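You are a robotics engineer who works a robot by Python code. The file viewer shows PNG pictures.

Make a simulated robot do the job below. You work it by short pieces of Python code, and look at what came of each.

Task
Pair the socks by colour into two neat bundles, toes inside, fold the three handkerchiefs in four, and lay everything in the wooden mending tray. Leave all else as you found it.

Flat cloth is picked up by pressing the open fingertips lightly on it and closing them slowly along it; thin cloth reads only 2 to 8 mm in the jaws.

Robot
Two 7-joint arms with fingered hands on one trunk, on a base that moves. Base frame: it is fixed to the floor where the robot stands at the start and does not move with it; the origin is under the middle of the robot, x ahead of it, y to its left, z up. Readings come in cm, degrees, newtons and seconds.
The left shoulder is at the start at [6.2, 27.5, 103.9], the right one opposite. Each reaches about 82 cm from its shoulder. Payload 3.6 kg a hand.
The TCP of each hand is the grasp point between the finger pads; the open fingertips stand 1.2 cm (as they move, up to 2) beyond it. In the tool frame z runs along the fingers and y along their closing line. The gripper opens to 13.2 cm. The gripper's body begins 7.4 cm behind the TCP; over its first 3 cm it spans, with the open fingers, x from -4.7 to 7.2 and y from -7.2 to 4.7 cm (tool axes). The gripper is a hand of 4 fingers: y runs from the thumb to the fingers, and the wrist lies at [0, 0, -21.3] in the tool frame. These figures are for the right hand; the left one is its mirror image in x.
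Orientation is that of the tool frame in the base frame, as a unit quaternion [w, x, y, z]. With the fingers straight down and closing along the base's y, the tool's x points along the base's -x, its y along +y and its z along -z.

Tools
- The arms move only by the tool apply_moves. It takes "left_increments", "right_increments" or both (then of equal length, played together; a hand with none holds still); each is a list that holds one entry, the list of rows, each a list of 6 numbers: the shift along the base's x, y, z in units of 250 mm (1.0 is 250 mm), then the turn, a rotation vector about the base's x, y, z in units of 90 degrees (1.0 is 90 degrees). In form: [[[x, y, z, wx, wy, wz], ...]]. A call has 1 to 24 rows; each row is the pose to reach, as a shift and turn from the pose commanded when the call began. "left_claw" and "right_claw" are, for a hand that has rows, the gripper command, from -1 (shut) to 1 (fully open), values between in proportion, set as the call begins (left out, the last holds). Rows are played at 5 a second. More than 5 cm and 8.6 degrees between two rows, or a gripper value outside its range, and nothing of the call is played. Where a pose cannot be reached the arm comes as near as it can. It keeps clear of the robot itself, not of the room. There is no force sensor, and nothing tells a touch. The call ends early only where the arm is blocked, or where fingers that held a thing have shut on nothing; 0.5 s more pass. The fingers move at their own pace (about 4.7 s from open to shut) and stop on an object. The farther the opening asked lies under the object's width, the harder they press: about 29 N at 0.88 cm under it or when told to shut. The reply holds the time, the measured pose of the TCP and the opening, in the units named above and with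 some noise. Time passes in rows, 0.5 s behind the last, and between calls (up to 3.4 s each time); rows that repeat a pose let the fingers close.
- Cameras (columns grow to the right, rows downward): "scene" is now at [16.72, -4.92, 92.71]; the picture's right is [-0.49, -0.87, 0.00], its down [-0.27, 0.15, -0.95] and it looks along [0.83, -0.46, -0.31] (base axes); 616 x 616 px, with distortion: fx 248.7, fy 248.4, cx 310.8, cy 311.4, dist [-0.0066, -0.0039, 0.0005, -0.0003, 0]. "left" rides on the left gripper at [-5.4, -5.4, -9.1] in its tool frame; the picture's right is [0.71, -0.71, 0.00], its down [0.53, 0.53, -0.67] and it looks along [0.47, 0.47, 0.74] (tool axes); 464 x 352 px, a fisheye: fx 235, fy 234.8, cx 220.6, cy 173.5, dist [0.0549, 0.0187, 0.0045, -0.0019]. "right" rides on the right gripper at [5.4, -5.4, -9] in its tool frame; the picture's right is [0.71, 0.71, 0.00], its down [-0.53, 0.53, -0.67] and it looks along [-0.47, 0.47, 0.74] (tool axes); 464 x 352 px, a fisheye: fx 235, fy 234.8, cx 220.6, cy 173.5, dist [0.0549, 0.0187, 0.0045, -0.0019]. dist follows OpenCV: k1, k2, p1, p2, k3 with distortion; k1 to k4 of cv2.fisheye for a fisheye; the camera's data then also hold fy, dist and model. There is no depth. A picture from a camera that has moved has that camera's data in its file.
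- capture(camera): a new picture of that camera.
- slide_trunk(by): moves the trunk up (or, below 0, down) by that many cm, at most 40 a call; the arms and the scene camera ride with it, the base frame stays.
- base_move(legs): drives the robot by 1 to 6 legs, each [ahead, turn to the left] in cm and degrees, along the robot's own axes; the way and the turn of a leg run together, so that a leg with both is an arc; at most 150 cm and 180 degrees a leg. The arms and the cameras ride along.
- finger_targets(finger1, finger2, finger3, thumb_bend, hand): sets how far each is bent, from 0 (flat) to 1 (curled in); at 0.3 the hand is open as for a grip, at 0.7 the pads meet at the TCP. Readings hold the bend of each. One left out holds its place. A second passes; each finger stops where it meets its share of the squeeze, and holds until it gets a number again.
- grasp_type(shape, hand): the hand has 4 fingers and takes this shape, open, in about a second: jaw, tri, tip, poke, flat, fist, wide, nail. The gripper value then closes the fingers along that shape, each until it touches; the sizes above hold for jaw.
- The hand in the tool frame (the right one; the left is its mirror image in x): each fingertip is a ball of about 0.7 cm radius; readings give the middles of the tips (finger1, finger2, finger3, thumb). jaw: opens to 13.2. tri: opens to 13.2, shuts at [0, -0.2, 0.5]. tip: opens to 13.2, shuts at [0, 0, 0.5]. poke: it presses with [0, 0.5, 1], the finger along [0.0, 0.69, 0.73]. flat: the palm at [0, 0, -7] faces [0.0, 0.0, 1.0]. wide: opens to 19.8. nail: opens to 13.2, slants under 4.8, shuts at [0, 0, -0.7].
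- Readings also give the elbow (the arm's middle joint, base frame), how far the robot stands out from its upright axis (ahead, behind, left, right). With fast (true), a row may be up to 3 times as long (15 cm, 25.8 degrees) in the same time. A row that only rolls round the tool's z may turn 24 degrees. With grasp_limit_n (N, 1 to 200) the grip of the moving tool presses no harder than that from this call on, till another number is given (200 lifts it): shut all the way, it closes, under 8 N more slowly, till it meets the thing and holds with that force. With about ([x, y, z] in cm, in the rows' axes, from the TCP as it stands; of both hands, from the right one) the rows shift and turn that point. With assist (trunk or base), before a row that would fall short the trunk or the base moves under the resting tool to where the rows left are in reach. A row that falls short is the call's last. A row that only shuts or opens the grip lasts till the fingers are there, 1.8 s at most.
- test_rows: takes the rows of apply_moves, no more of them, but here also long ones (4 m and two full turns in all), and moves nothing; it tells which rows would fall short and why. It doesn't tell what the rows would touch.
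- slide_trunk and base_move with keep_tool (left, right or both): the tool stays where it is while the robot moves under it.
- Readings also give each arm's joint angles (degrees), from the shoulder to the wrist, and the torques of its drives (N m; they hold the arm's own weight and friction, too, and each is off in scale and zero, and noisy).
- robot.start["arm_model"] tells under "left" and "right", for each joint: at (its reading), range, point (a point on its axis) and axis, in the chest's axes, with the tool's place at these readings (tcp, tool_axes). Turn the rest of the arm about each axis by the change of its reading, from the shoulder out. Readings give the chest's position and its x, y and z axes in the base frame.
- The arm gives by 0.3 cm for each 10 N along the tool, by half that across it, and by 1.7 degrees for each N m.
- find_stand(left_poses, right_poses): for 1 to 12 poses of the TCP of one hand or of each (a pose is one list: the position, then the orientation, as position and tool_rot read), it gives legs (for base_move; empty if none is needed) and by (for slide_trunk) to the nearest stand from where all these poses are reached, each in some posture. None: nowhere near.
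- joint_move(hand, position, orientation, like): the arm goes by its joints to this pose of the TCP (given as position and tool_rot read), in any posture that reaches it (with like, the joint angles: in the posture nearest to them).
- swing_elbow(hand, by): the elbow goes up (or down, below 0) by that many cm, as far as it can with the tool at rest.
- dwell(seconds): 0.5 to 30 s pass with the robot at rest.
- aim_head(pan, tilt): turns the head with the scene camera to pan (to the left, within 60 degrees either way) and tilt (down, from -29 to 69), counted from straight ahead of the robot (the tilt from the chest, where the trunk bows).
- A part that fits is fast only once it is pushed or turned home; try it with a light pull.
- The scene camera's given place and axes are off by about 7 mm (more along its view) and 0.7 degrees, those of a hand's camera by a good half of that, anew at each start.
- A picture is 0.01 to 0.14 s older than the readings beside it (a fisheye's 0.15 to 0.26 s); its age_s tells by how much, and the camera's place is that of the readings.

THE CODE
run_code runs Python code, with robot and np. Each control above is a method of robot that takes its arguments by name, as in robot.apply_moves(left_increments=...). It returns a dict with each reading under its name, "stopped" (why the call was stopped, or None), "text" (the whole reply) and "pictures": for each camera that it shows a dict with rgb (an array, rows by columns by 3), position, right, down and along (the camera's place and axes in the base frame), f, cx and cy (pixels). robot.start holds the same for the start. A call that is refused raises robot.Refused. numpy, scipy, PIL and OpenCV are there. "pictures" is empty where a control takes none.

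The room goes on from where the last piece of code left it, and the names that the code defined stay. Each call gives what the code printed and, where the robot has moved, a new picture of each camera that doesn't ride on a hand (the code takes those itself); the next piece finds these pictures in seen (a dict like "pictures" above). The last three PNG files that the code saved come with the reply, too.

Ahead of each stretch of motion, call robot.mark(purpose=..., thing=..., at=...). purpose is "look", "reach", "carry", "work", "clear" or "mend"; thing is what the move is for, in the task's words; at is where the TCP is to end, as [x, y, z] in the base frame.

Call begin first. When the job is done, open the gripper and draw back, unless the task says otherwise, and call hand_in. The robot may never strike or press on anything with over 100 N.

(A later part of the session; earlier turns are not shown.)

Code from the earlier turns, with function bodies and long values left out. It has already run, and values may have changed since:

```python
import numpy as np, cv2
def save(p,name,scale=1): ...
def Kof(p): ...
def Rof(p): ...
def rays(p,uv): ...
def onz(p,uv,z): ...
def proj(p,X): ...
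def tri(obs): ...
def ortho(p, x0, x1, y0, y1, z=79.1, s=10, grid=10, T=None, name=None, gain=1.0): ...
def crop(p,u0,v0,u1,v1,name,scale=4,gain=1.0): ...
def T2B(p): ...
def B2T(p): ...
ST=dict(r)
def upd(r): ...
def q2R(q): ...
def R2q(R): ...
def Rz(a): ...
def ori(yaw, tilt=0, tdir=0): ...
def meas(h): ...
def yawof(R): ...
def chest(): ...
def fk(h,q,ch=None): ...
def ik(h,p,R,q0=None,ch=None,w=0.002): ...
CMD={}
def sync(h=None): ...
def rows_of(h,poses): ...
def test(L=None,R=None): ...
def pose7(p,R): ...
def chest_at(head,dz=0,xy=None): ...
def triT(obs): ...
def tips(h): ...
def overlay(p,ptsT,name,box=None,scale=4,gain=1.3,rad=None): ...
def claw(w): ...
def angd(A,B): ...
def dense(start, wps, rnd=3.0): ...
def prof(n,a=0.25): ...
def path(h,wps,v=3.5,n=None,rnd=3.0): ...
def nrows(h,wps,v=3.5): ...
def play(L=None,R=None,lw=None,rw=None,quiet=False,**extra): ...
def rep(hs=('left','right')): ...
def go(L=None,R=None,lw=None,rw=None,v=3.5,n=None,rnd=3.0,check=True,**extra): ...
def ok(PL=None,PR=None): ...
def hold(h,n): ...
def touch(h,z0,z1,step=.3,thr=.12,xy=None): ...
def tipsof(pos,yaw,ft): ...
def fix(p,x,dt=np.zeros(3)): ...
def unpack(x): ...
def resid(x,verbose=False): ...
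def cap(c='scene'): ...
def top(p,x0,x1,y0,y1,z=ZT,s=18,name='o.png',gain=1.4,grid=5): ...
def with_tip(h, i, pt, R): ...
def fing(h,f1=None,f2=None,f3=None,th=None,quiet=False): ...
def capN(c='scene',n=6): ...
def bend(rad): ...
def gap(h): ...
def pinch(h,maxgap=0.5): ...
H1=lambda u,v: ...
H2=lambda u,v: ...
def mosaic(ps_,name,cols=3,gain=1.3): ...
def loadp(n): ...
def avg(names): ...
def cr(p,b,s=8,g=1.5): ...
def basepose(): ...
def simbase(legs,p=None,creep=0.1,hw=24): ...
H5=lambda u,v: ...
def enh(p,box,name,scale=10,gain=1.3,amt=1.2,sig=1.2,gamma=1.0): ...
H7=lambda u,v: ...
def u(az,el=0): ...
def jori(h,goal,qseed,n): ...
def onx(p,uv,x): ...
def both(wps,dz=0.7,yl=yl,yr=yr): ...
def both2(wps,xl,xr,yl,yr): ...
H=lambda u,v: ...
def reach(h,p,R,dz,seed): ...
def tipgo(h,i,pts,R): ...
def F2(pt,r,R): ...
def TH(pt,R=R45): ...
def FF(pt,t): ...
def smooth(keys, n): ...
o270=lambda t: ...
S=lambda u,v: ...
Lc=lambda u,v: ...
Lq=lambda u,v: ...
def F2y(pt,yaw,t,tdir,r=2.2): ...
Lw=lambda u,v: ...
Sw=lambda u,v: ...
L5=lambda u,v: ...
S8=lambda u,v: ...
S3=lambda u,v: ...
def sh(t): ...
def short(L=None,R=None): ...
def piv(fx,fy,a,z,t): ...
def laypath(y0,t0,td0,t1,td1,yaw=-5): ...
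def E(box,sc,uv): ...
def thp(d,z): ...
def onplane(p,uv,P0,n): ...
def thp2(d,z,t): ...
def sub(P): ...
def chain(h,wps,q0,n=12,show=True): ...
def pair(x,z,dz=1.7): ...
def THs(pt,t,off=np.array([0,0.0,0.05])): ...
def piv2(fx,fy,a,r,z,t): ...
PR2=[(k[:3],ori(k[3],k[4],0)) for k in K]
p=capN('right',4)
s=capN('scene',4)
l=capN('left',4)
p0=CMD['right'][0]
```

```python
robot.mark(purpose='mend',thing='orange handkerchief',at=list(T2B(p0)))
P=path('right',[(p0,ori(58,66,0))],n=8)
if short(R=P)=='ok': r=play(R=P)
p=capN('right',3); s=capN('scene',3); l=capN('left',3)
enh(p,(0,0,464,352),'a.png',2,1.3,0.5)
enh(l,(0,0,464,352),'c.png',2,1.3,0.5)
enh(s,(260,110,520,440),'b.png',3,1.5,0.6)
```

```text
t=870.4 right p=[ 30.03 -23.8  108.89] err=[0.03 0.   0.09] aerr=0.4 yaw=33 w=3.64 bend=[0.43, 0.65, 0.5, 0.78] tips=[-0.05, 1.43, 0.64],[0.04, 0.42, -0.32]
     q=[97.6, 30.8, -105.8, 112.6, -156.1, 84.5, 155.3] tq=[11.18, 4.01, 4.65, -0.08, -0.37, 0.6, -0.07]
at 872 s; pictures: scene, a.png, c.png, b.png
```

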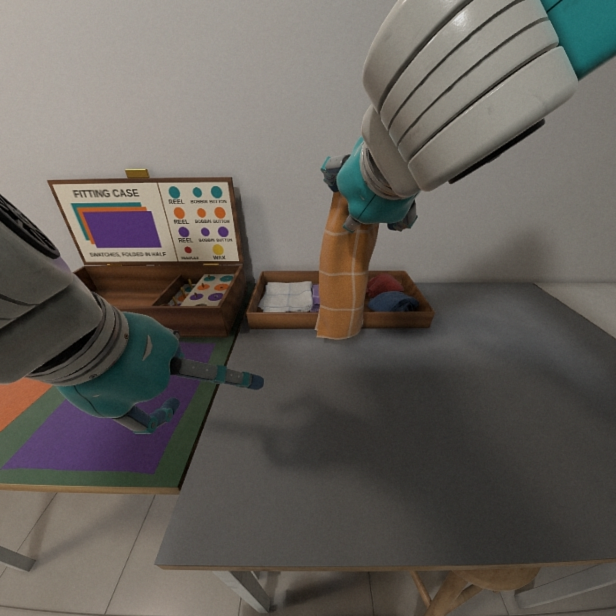

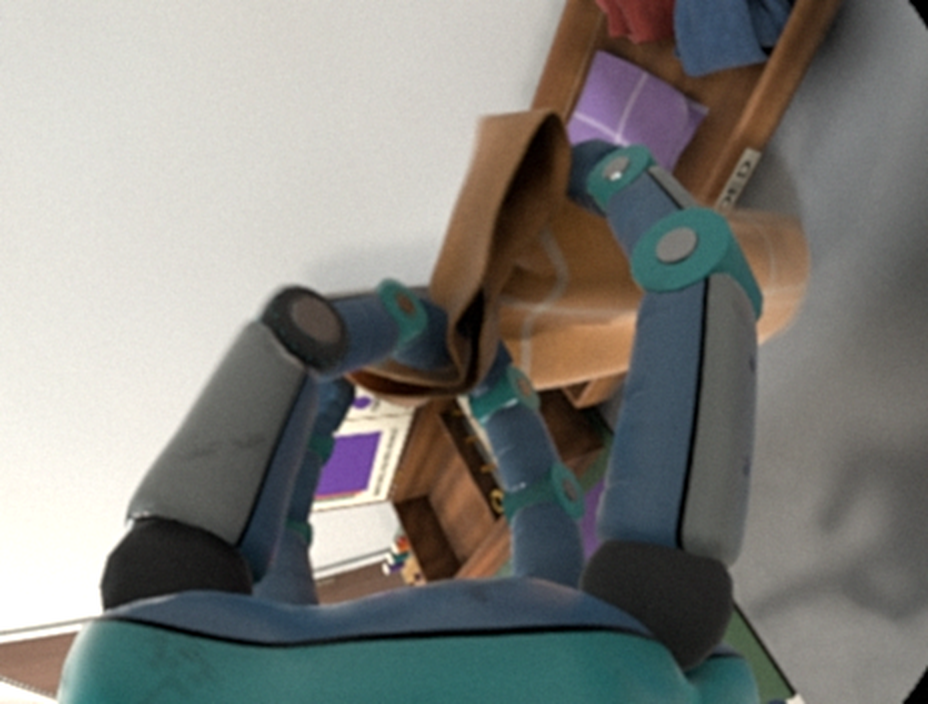

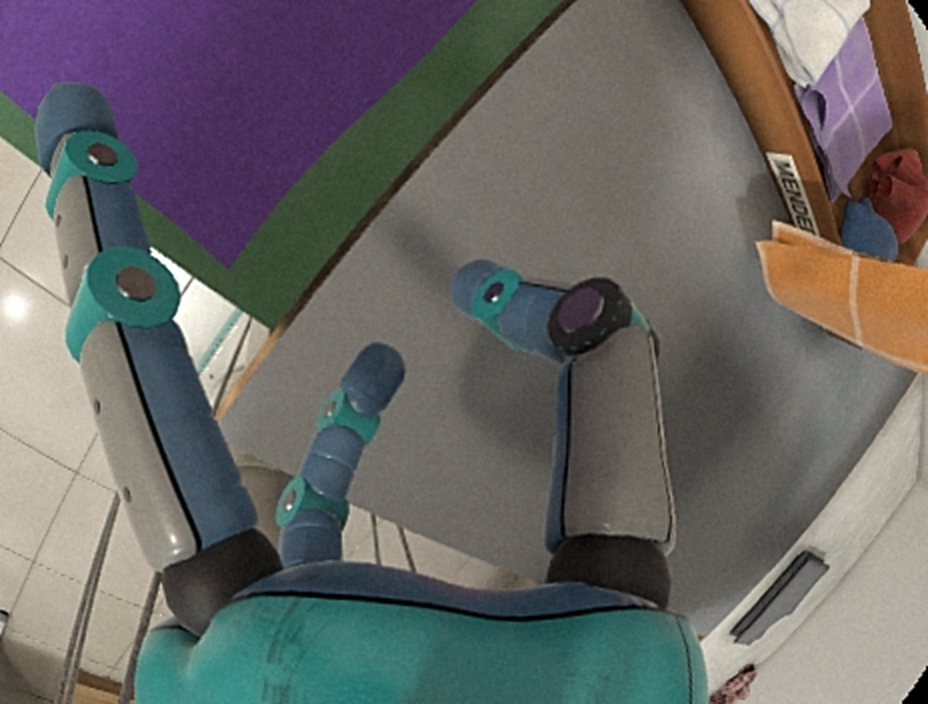

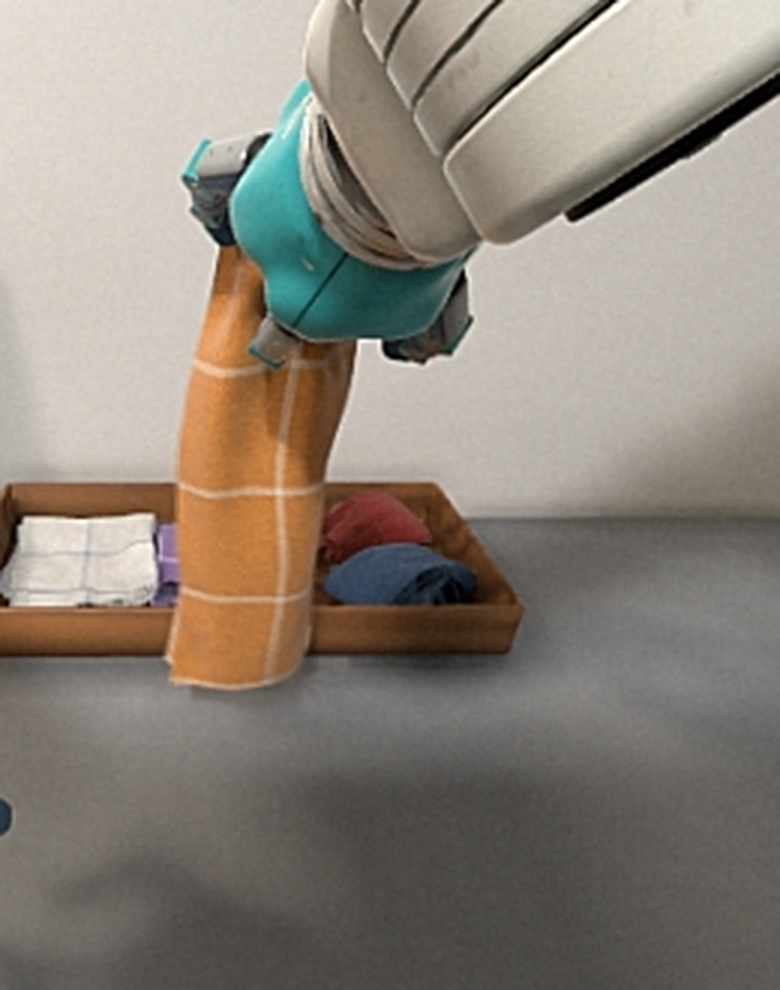

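```python
p=capN('right',4); s=capN('scene',4); l=capN('left',4)
enh(p,(140,30,420,270),'a.png',4,1.4,0.6)
enh(l,(300,40,464,240),'c.png',5,1.3,0.5)
enh(s,(280,160,430,350),'b.png',6,1.5,0.6)
```

```text
at 872 s; pictures: a.png, c.png, b.png
```

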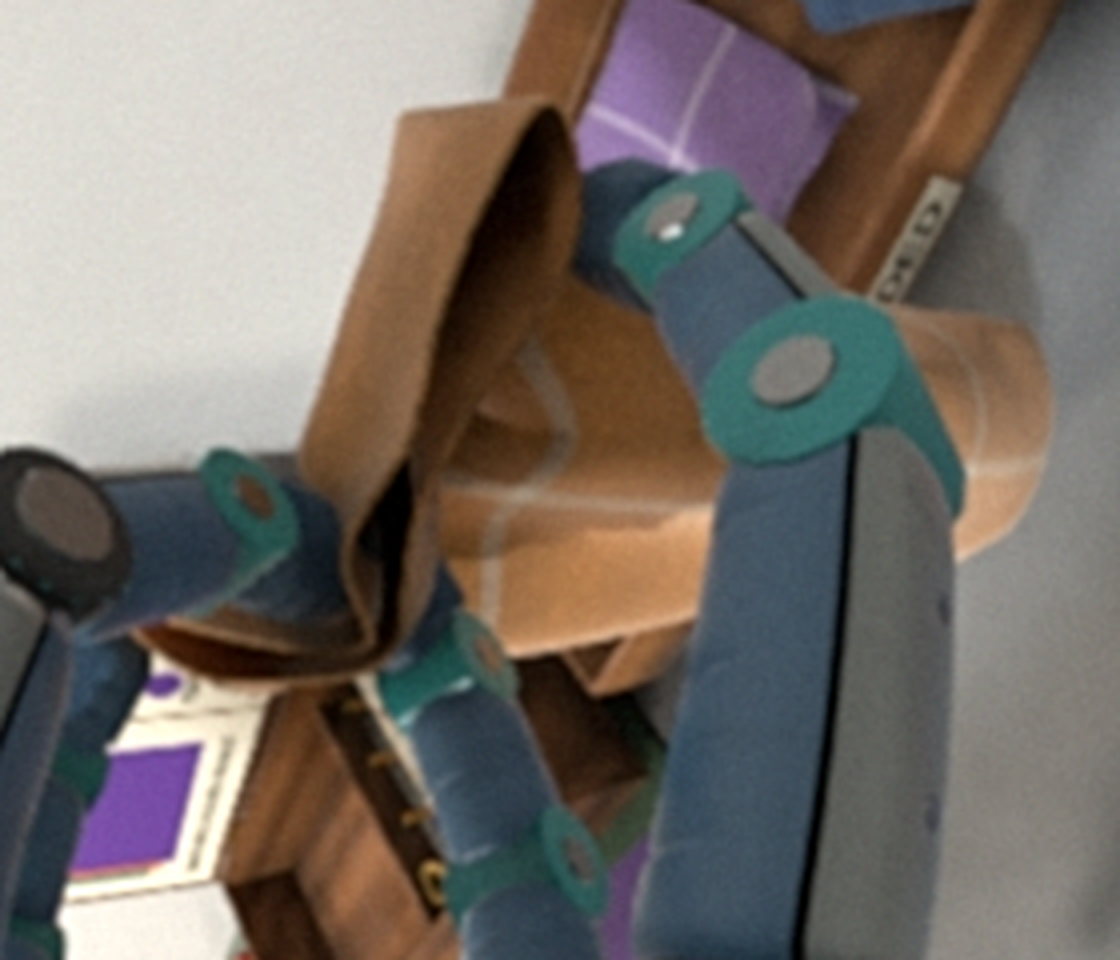

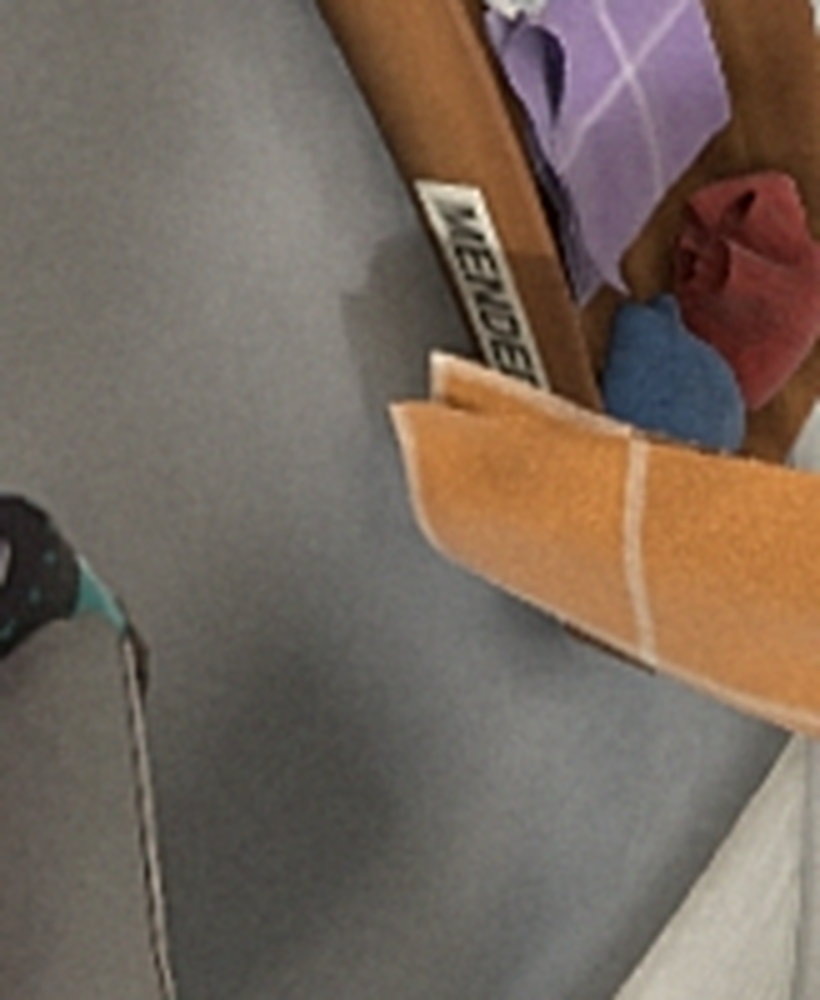

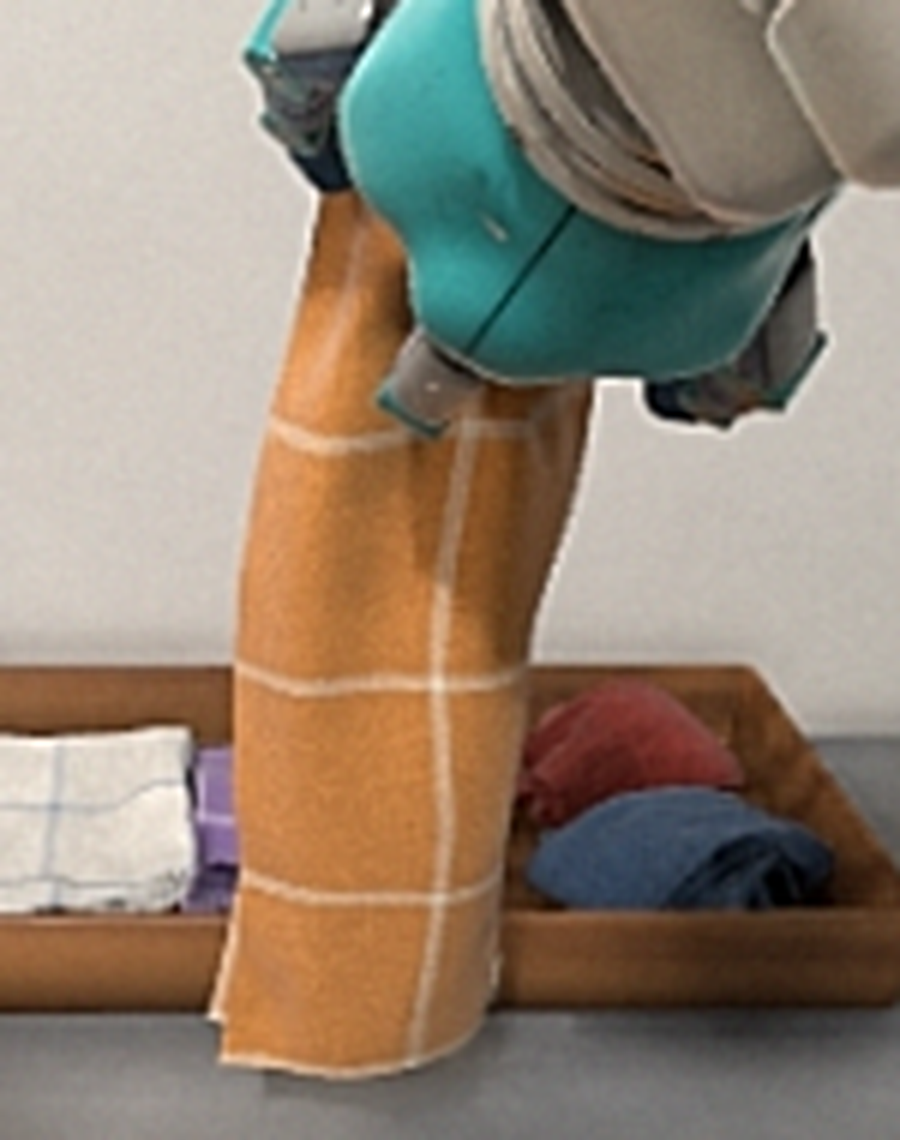

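```python
keys=[(0,58,66),(1,66,75),(2,84,82)]
P=[(p0,ori(k[0],k[1],0)) for k in smooth(keys,8)]
t_=short(R=P); print(t_)
if t_=='ok': r=play(R=P+[P[-1]])
p=capN('right',3); s=capN('scene',3); l=capN('left',3)
enh(p,(0,0,464,352),'a.png',2,1.3,0.5)
enh(l,(0,0,464,352),'c.png',2,1.3,0.5)
enh(s,(260,110,520,440),'b.png',3,1.5,0.6)
```

```text
ok
t=874.2 right p=[ 30.02 -23.86 108.91] err=[ 0.02 -0.06  0.11] aerr=0.6 yaw=52 w=3.68 bend=[0.43, 0.65, 0.5, 0.8] tips=[-0.05, 1.43, 0.64],[-0.02, 0.45, -0.43]
     q=[104.7, 19.1, -123.4, 110.3, -163.7, 94.6, 150.0] tq=[10.24, 4.42, 3.64, -0.75, -0.27, 0.75, 0.04]
at 875 s; pictures: scene, a.png, c.png, b.png
```

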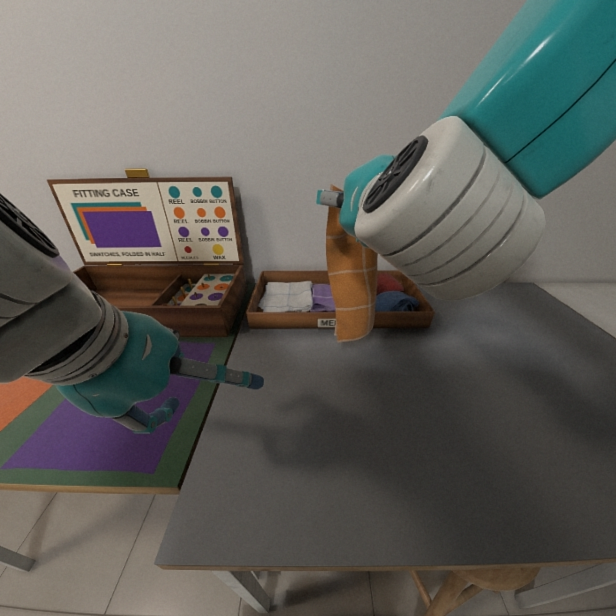

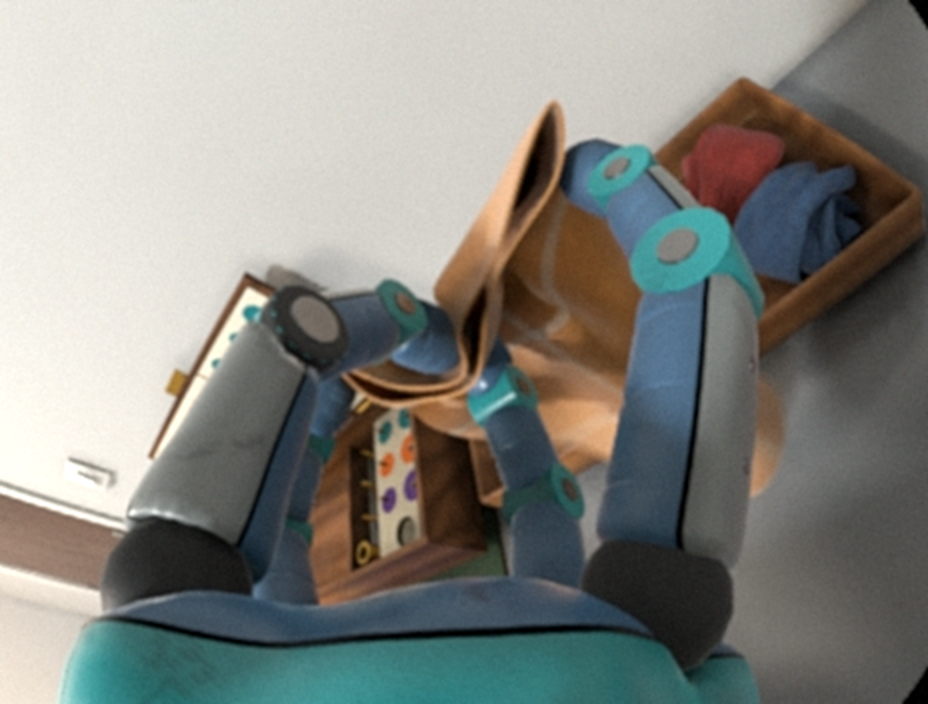

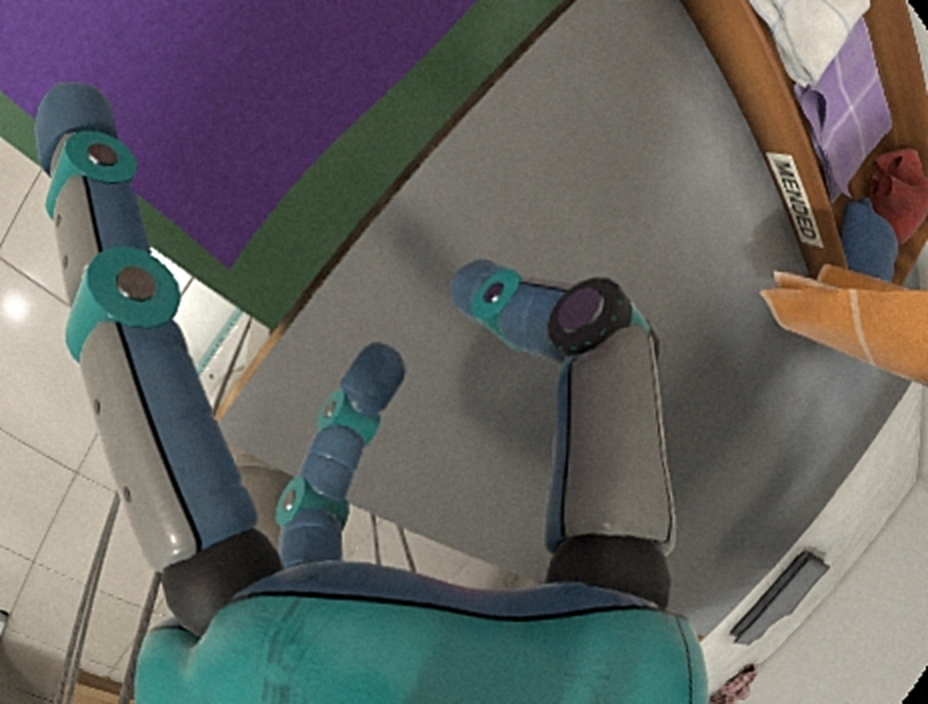

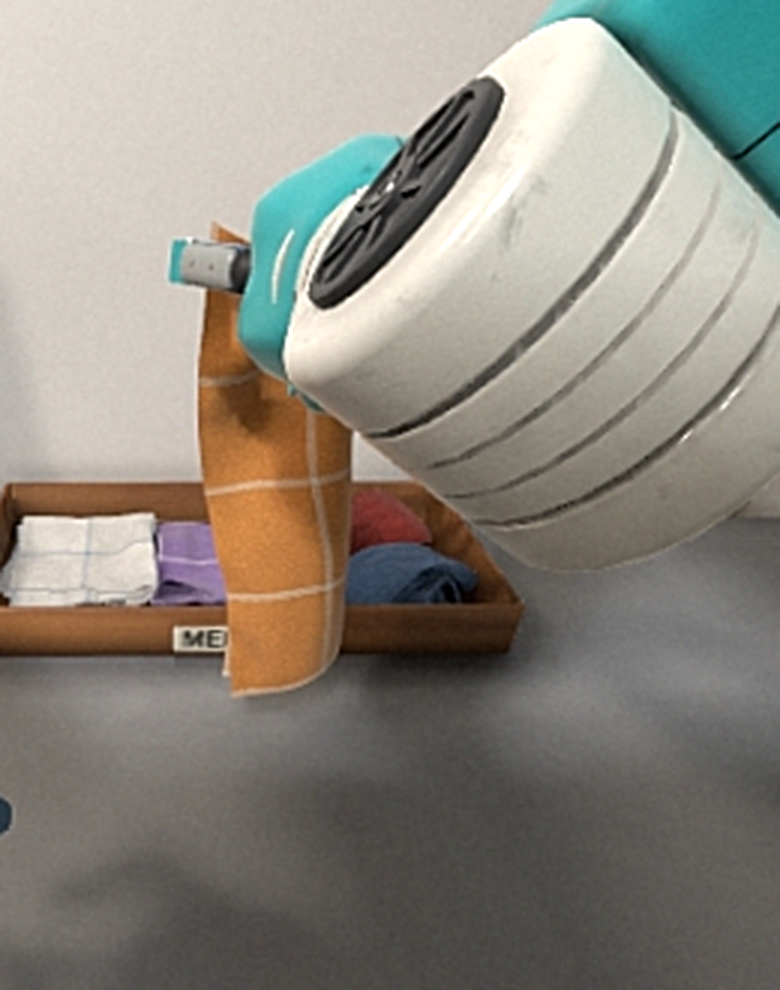

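```python
p=capN('right',4); s=capN('scene',5); l=capN('left',5)
enh(p,(140,30,420,270),'a.png',4,1.4,0.6)
enh(l,(360,100,464,210),'c.png',9,1.3,0.5)
enh(s,(305,230,405,360),'b.png',8,1.5,0.6)
print(ST['t'])
```

```text
874.2
at 875 s; pictures: a.png, c.png, b.png
```

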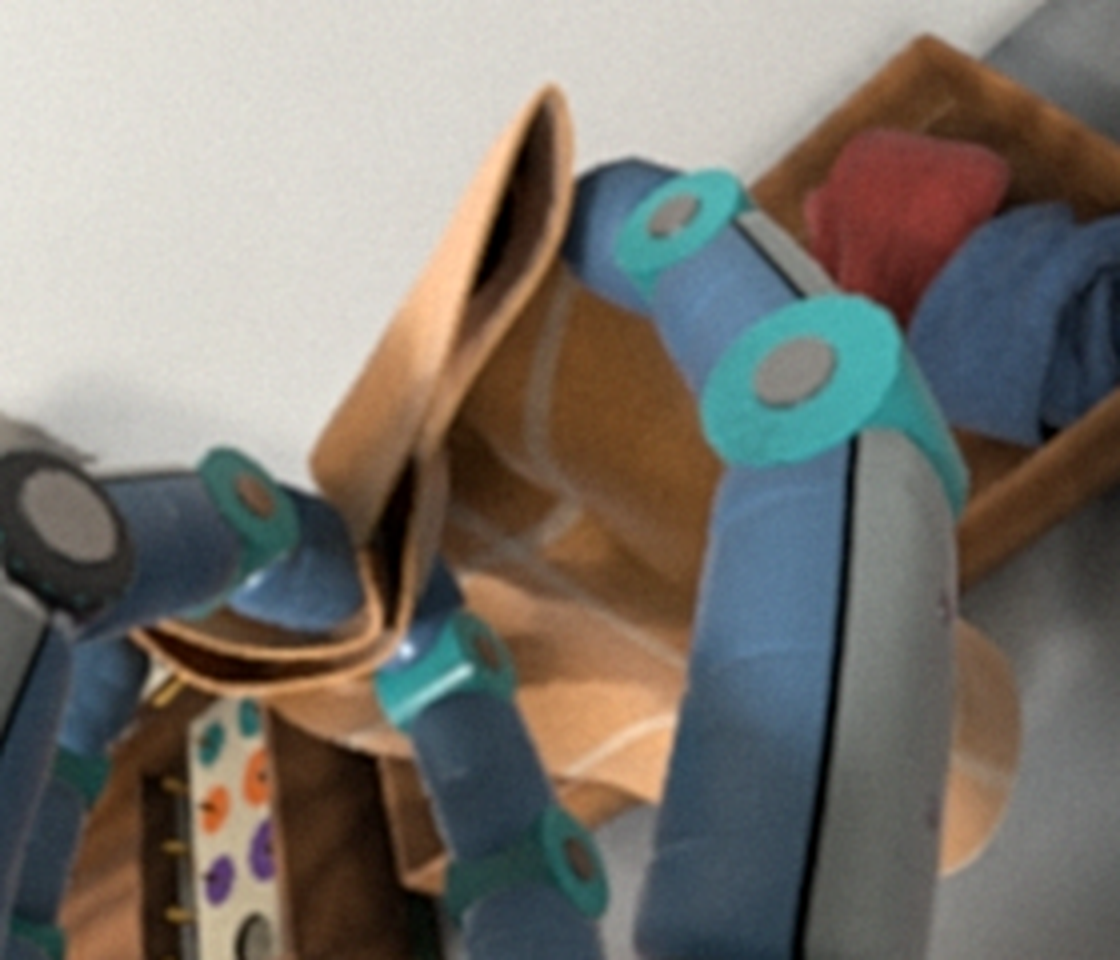

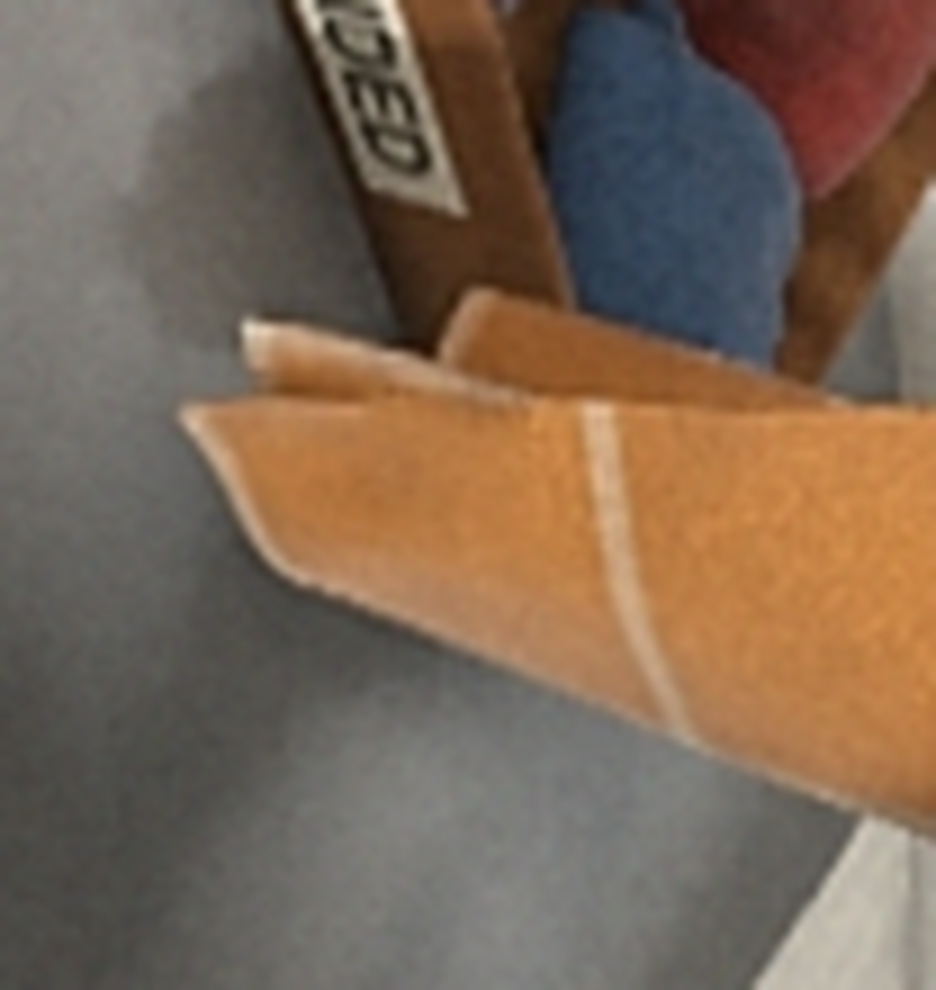

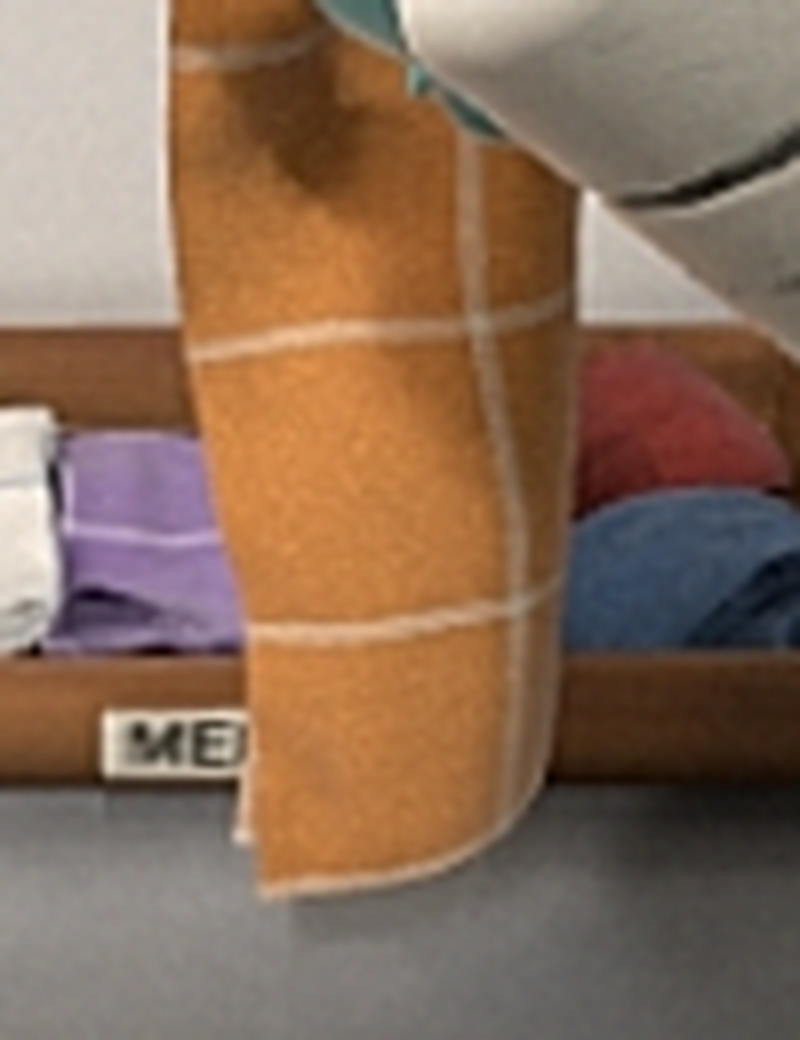

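```python
bs=(305,230,405,360); bl=(360,100,464,210)
A,e=triT([(s,E(bs,8,(260,897))),(l,E(bl,9,(180,410)))]); print('outer corner',A.round(1),e)
B_,e=triT([(s,E(bs,8,(236,840))),(l,E(bl,9,(243,322)))]); print('inner corner',B_.round(1),e)
C_,e=triT([(s,E(bs,8,(247,628))),(l,E(bl,9,(597,403)))]); print('line1 left',C_.round(1),e)
for z in (A[2],A[2]+1):
    print(z,'fold corner',B2T(onz(l,E(bl,9,(470,292)),z)).round(1), 'apex',B2T(onz(l,E(bl,9,(285,575)),z)).round(1))
    print([B2T(onz(s,E(bs,8,uv),z)).round(1) for uv in [(400,878),(497,838),(545,780)]])
    bp=(140,30,420,270)
    print([B2T(onz(p,E(bp,4,uv),z)).round(1) for uv in [(950,872),(1005,790),(1020,720),(995,650),(960,618)]])
```

```text
outer corner [ 28.7 -21.5  84.5] [0.4 0.4]
inner corner [ 30.3 -21.1  84.9] [0.43 0.43]
line1 left [ 31.  -21.2  90.4] [0.41 0.41]
84.53546590259589 fold corner [[ 35.  -26.   84.5]] apex [[ 28.8 -26.2  84.5]]
[array([[ 29.9, -25. ,  84.5]]), array([[ 31.4, -27.5,  84.5]]), array([[ 33.6, -29.2,  84.5]])]
[array([[ 29.4, -24.1,  84.5]]), array([[ 30.7, -26.7,  84.5]]), array([[ 32.3, -28.2,  84.5]]), array([[ 34.7, -28.7,  84.5]]), array([[ 36.3, -28.3,  84.5]])]
85.53546590259589 fold corner [[ 33.9 -24.3  85.5]] apex [[ 28.1 -24.6  85.5]]
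[array([[ 28.8, -24.7,  85.5]]), array([[ 30.2, -27.2,  85.5]]), array([[ 32.3, -28.8,  85.5]])]
[array([[ 29.1, -24.3,  85.5]]), array([[ 30.4, -26.8,  85.5]]), array([[ 32. , -28.2,  85.5]]), array([[ 34.3, -28.7,  85.5]]), array([[ 35.9, -28.3,  85.5]])]
at 875 s; pictures: none, as the robot has not moved
```

```python
keys=[(0,30,-23.8,108.8,84,82),(1,28.3,-25.3,104.9,82,78),(2,25,-27.9,102.3,82,73),(3.2,20.8,-30.2,98.3,84,66),(4.5,16,-31,93.3,88,58),(5.9,11.3,-31,88.5,90,50)]
PD=[(k[:3],ori(k[3],k[4],0)) for k in smooth(keys,20)]
print(short(R=PD))
q=chain('right',[CMD['right']]+[PD[i] for i in (5,9,13,19)],ST['right_joint angles'],n=6)
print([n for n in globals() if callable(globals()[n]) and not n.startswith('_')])
```

```text
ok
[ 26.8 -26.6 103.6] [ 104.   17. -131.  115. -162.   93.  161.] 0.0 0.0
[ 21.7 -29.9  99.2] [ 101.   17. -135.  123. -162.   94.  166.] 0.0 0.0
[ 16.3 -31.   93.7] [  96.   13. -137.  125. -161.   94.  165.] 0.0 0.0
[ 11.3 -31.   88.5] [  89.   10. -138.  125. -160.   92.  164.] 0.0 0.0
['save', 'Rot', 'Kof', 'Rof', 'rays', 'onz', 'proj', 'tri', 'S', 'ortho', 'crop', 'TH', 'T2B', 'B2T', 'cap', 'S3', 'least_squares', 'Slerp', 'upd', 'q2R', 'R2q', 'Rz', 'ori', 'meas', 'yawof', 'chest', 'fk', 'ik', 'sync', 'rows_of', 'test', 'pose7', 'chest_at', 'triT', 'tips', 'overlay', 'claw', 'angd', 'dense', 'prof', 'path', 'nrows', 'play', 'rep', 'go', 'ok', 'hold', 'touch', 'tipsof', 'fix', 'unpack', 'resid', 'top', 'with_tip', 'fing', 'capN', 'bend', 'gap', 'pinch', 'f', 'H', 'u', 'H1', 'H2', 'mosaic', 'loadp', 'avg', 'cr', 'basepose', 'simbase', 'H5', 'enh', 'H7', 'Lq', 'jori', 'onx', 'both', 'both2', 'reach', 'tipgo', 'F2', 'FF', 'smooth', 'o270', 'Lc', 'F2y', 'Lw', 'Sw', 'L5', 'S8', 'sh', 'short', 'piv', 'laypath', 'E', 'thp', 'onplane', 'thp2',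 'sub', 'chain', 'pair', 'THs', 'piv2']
at 875 s; pictures: scene
```

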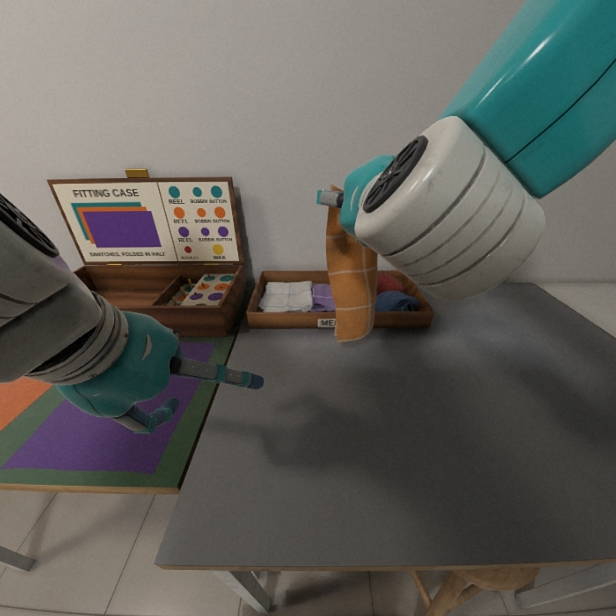

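```python
robot.mark(purpose='mend',thing='orange handkerchief',at=list(T2B(PD[-1][0])))
r=play(R=PD[:11])
p=capN('right',3); s=capN('scene',3); l=capN('left',3)
enh(p,(0,0,464,352),'a.png',2,1.3,0.5)
enh(l,(250,40,464,300),'c.png',4,1.3,0.5)
enh(s,(300,200,500,440),'b.png',4,1.5,0.6)
```

```text
t=878.1 right p=[ 20.37 -30.28  98.  ] err=[-0.02  0.02  0.11] aerr=0.4 yaw=77 w=3.68 bend=[0.43, 0.65, 0.5, 0.8] tips=[-0.05, 1.43, 0.64],[-0.02, 0.45, -0.43]
     q=[97.3, 19.2, -132.4, 124.3, -163.9, 96.3, 160.7] tq=[9.46, 3.87, 2.68, 0.7, -0.19, 0.63, -0.01]
at 878 s; pictures: scene, a.png, c.png, b.png
```

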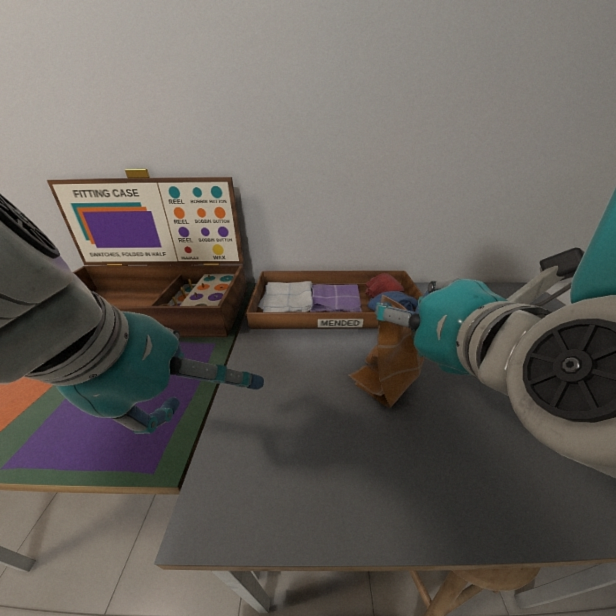

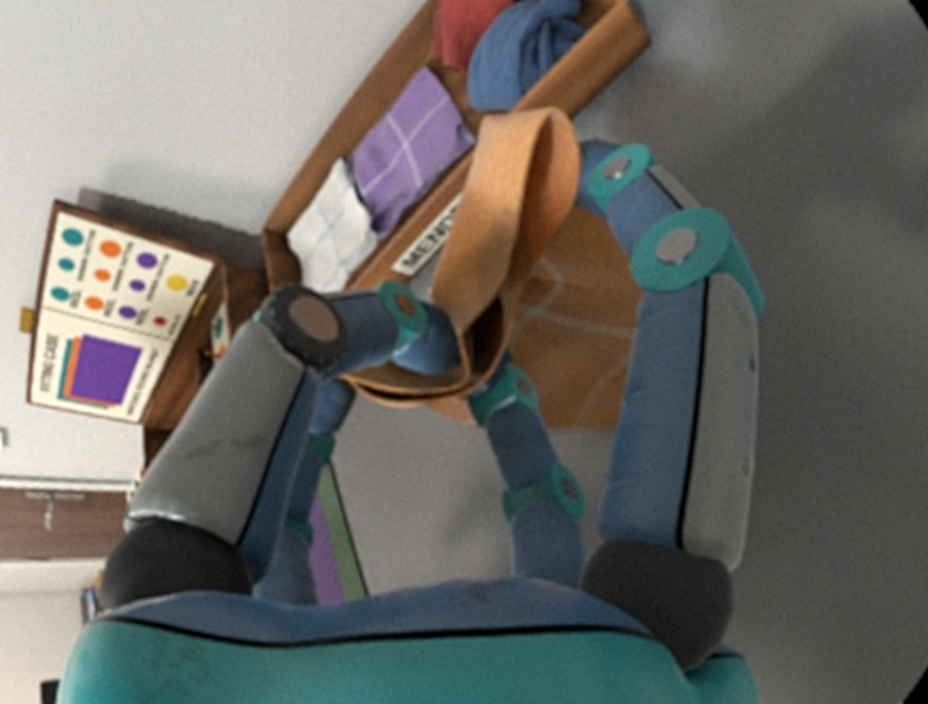

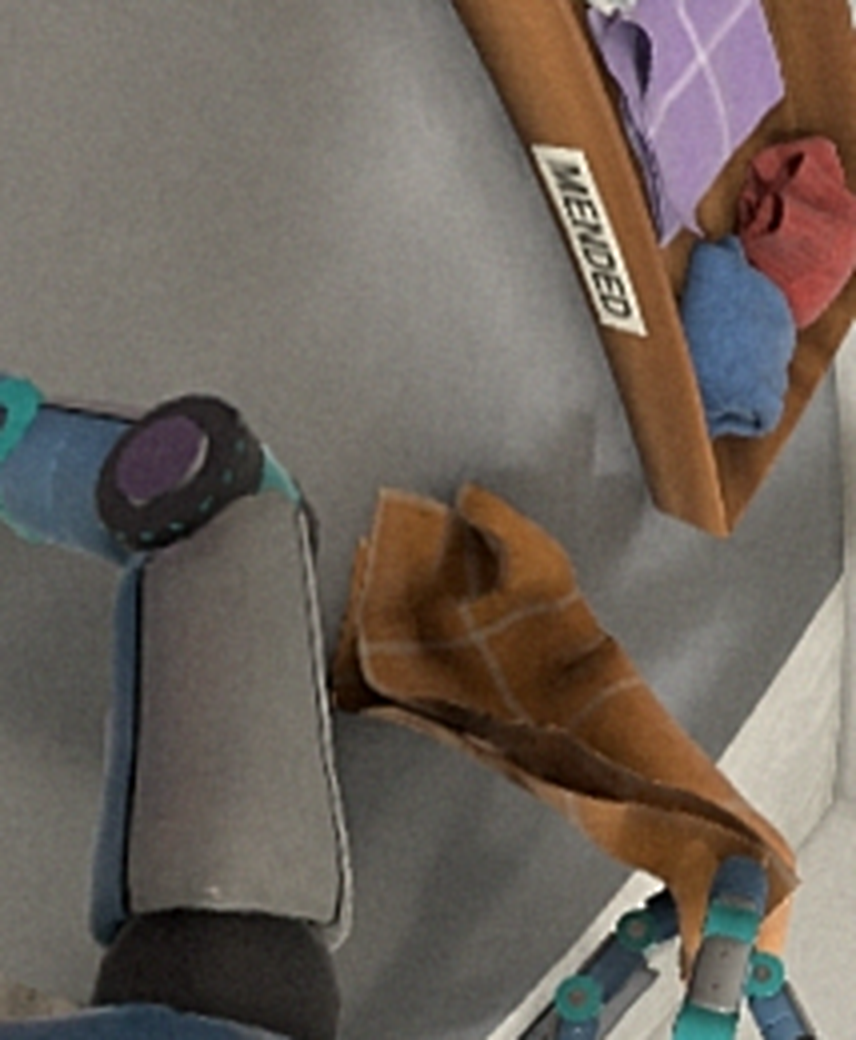

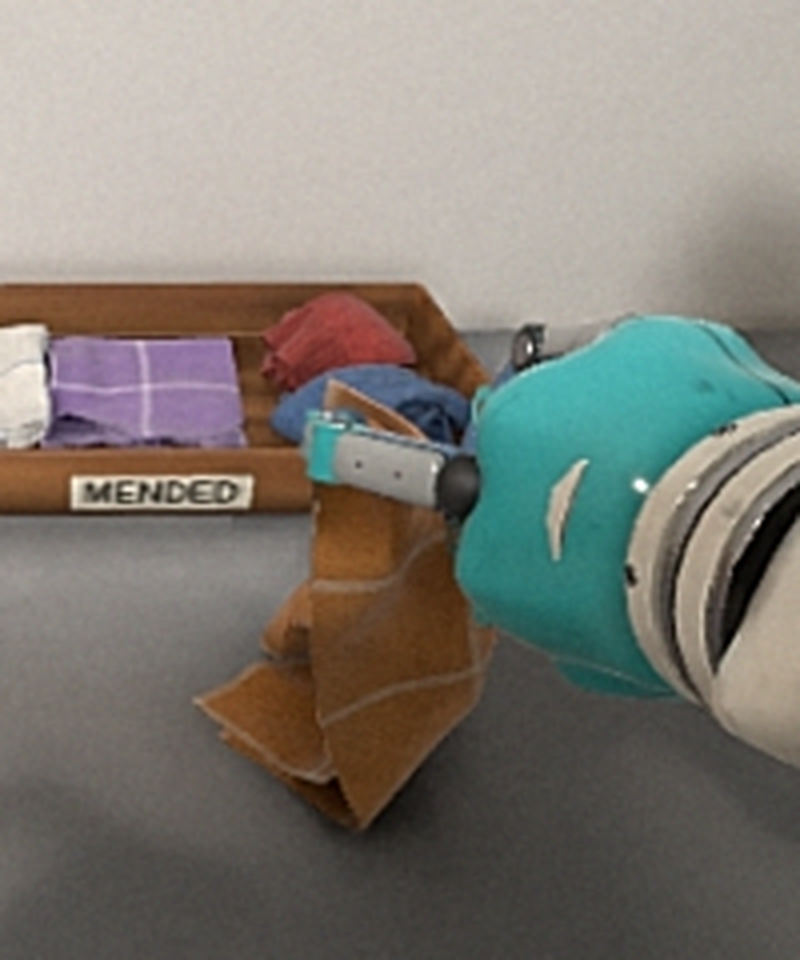

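```python
p=capN('right',4); s=capN('scene',5); l=capN('left',6)
enh(l,(320,145,440,265),'c.png',9,1.8,0.7)
enh(s,(335,300,445,420),'b.png',8,1.6,0.6)
top(l,15,42,-42,-12,80.3,30,'a.png',1.6,True)
```

```text
at 878 s; pictures: c.png, b.png, a.png
```

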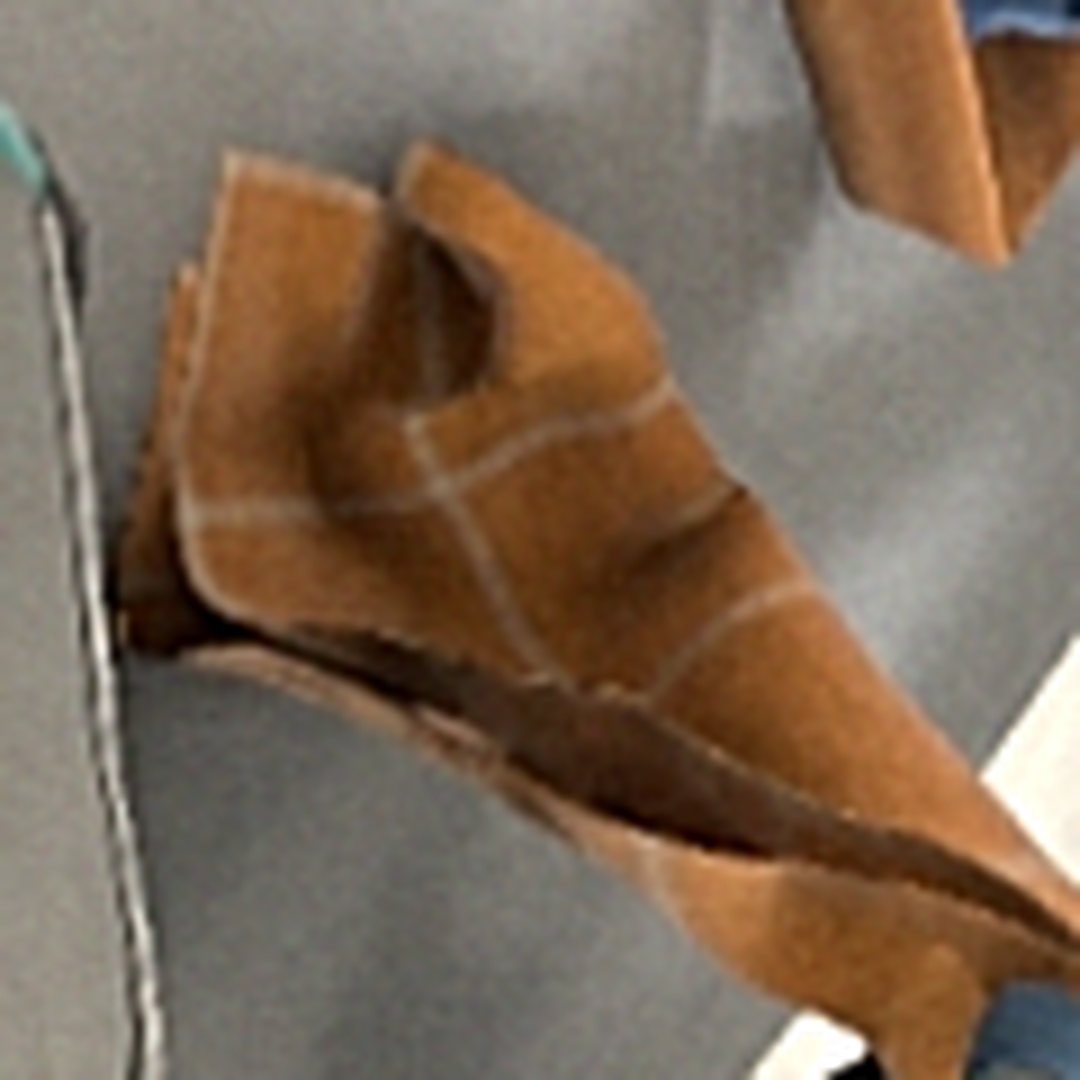

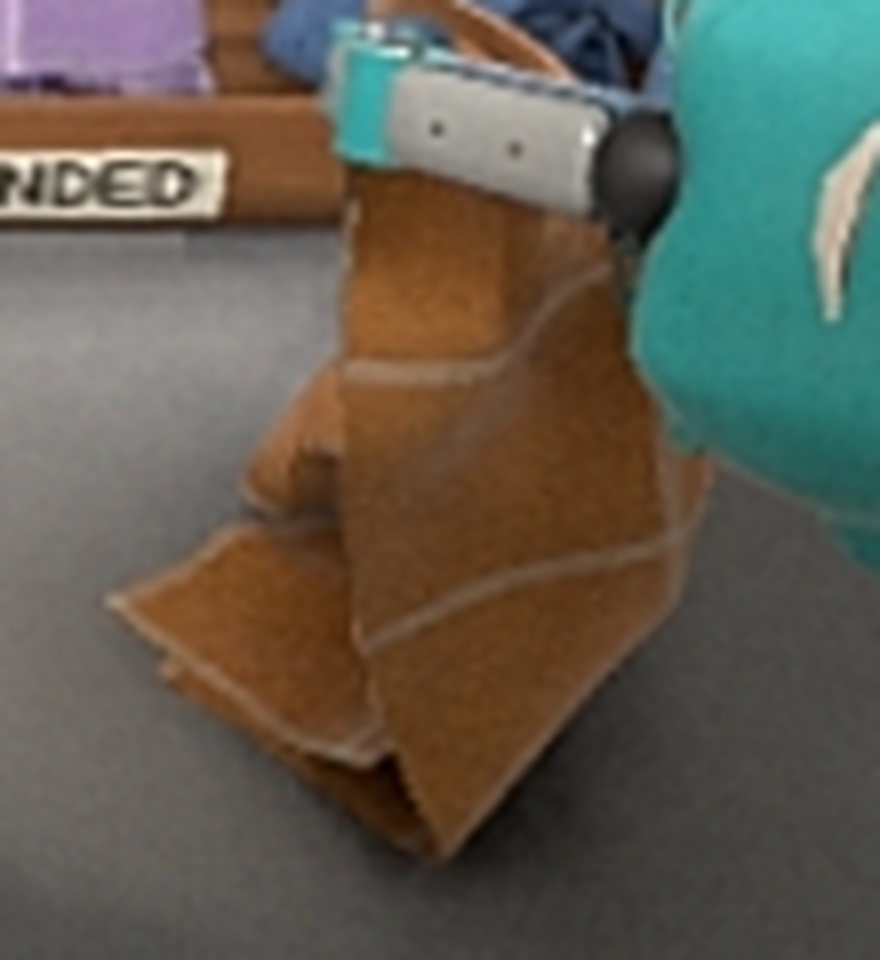

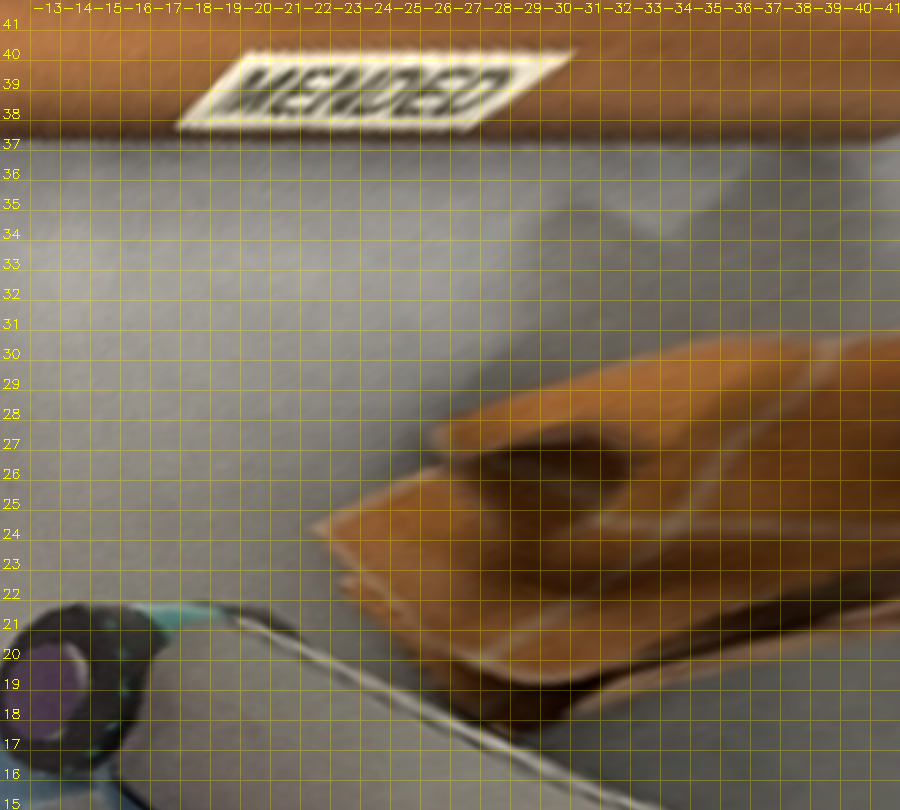

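```python
c=CMD['right'][0]
keys=[(0,c[0],c[1],c[2],84,66),(1,15.3,-29.6,93.6,87,58),(2.1,9.5,-28.8,88.5,90,49)]
PD2=[(k[:3],ori(k[3],k[4],0)) for k in smooth(keys,11)]
t_=short(R=PD2); print(t_)
if t_=='ok':
    robot.mark(purpose='mend',thing='orange handkerchief',at=list(T2B(PD2[-1][0])))
    r=play(R=PD2)
p=capN('right',3); s=capN('scene',4); l=capN('left',4)
enh(p,(0,0,464,352),'a.png',2,1.3,0.5)
enh(l,(250,100,464,320),'c.png',4,1.5,0.5)
enh(s,(320,330,520,520),'b.png',5,1.5,0.6)
```

```text
ok
t=881.2 right p=[  9.49 -28.83  88.66] err=[-0.01 -0.03  0.16] aerr=0.7 yaw=90 w=3.68 bend=[0.43, 0.65, 0.5, 0.8] tips=[-0.05, 1.43, 0.64],[0.0, 0.45, -0.4]
     q=[85.4, 9.8, -131.7, 124.6, -158.1, 96.4, 158.4] tq=[8.16, 2.25, 2.86, 2.02, -0.07, 0.73, 0.06]
at 881 s; pictures: scene, a.png, c.png, b.png
```

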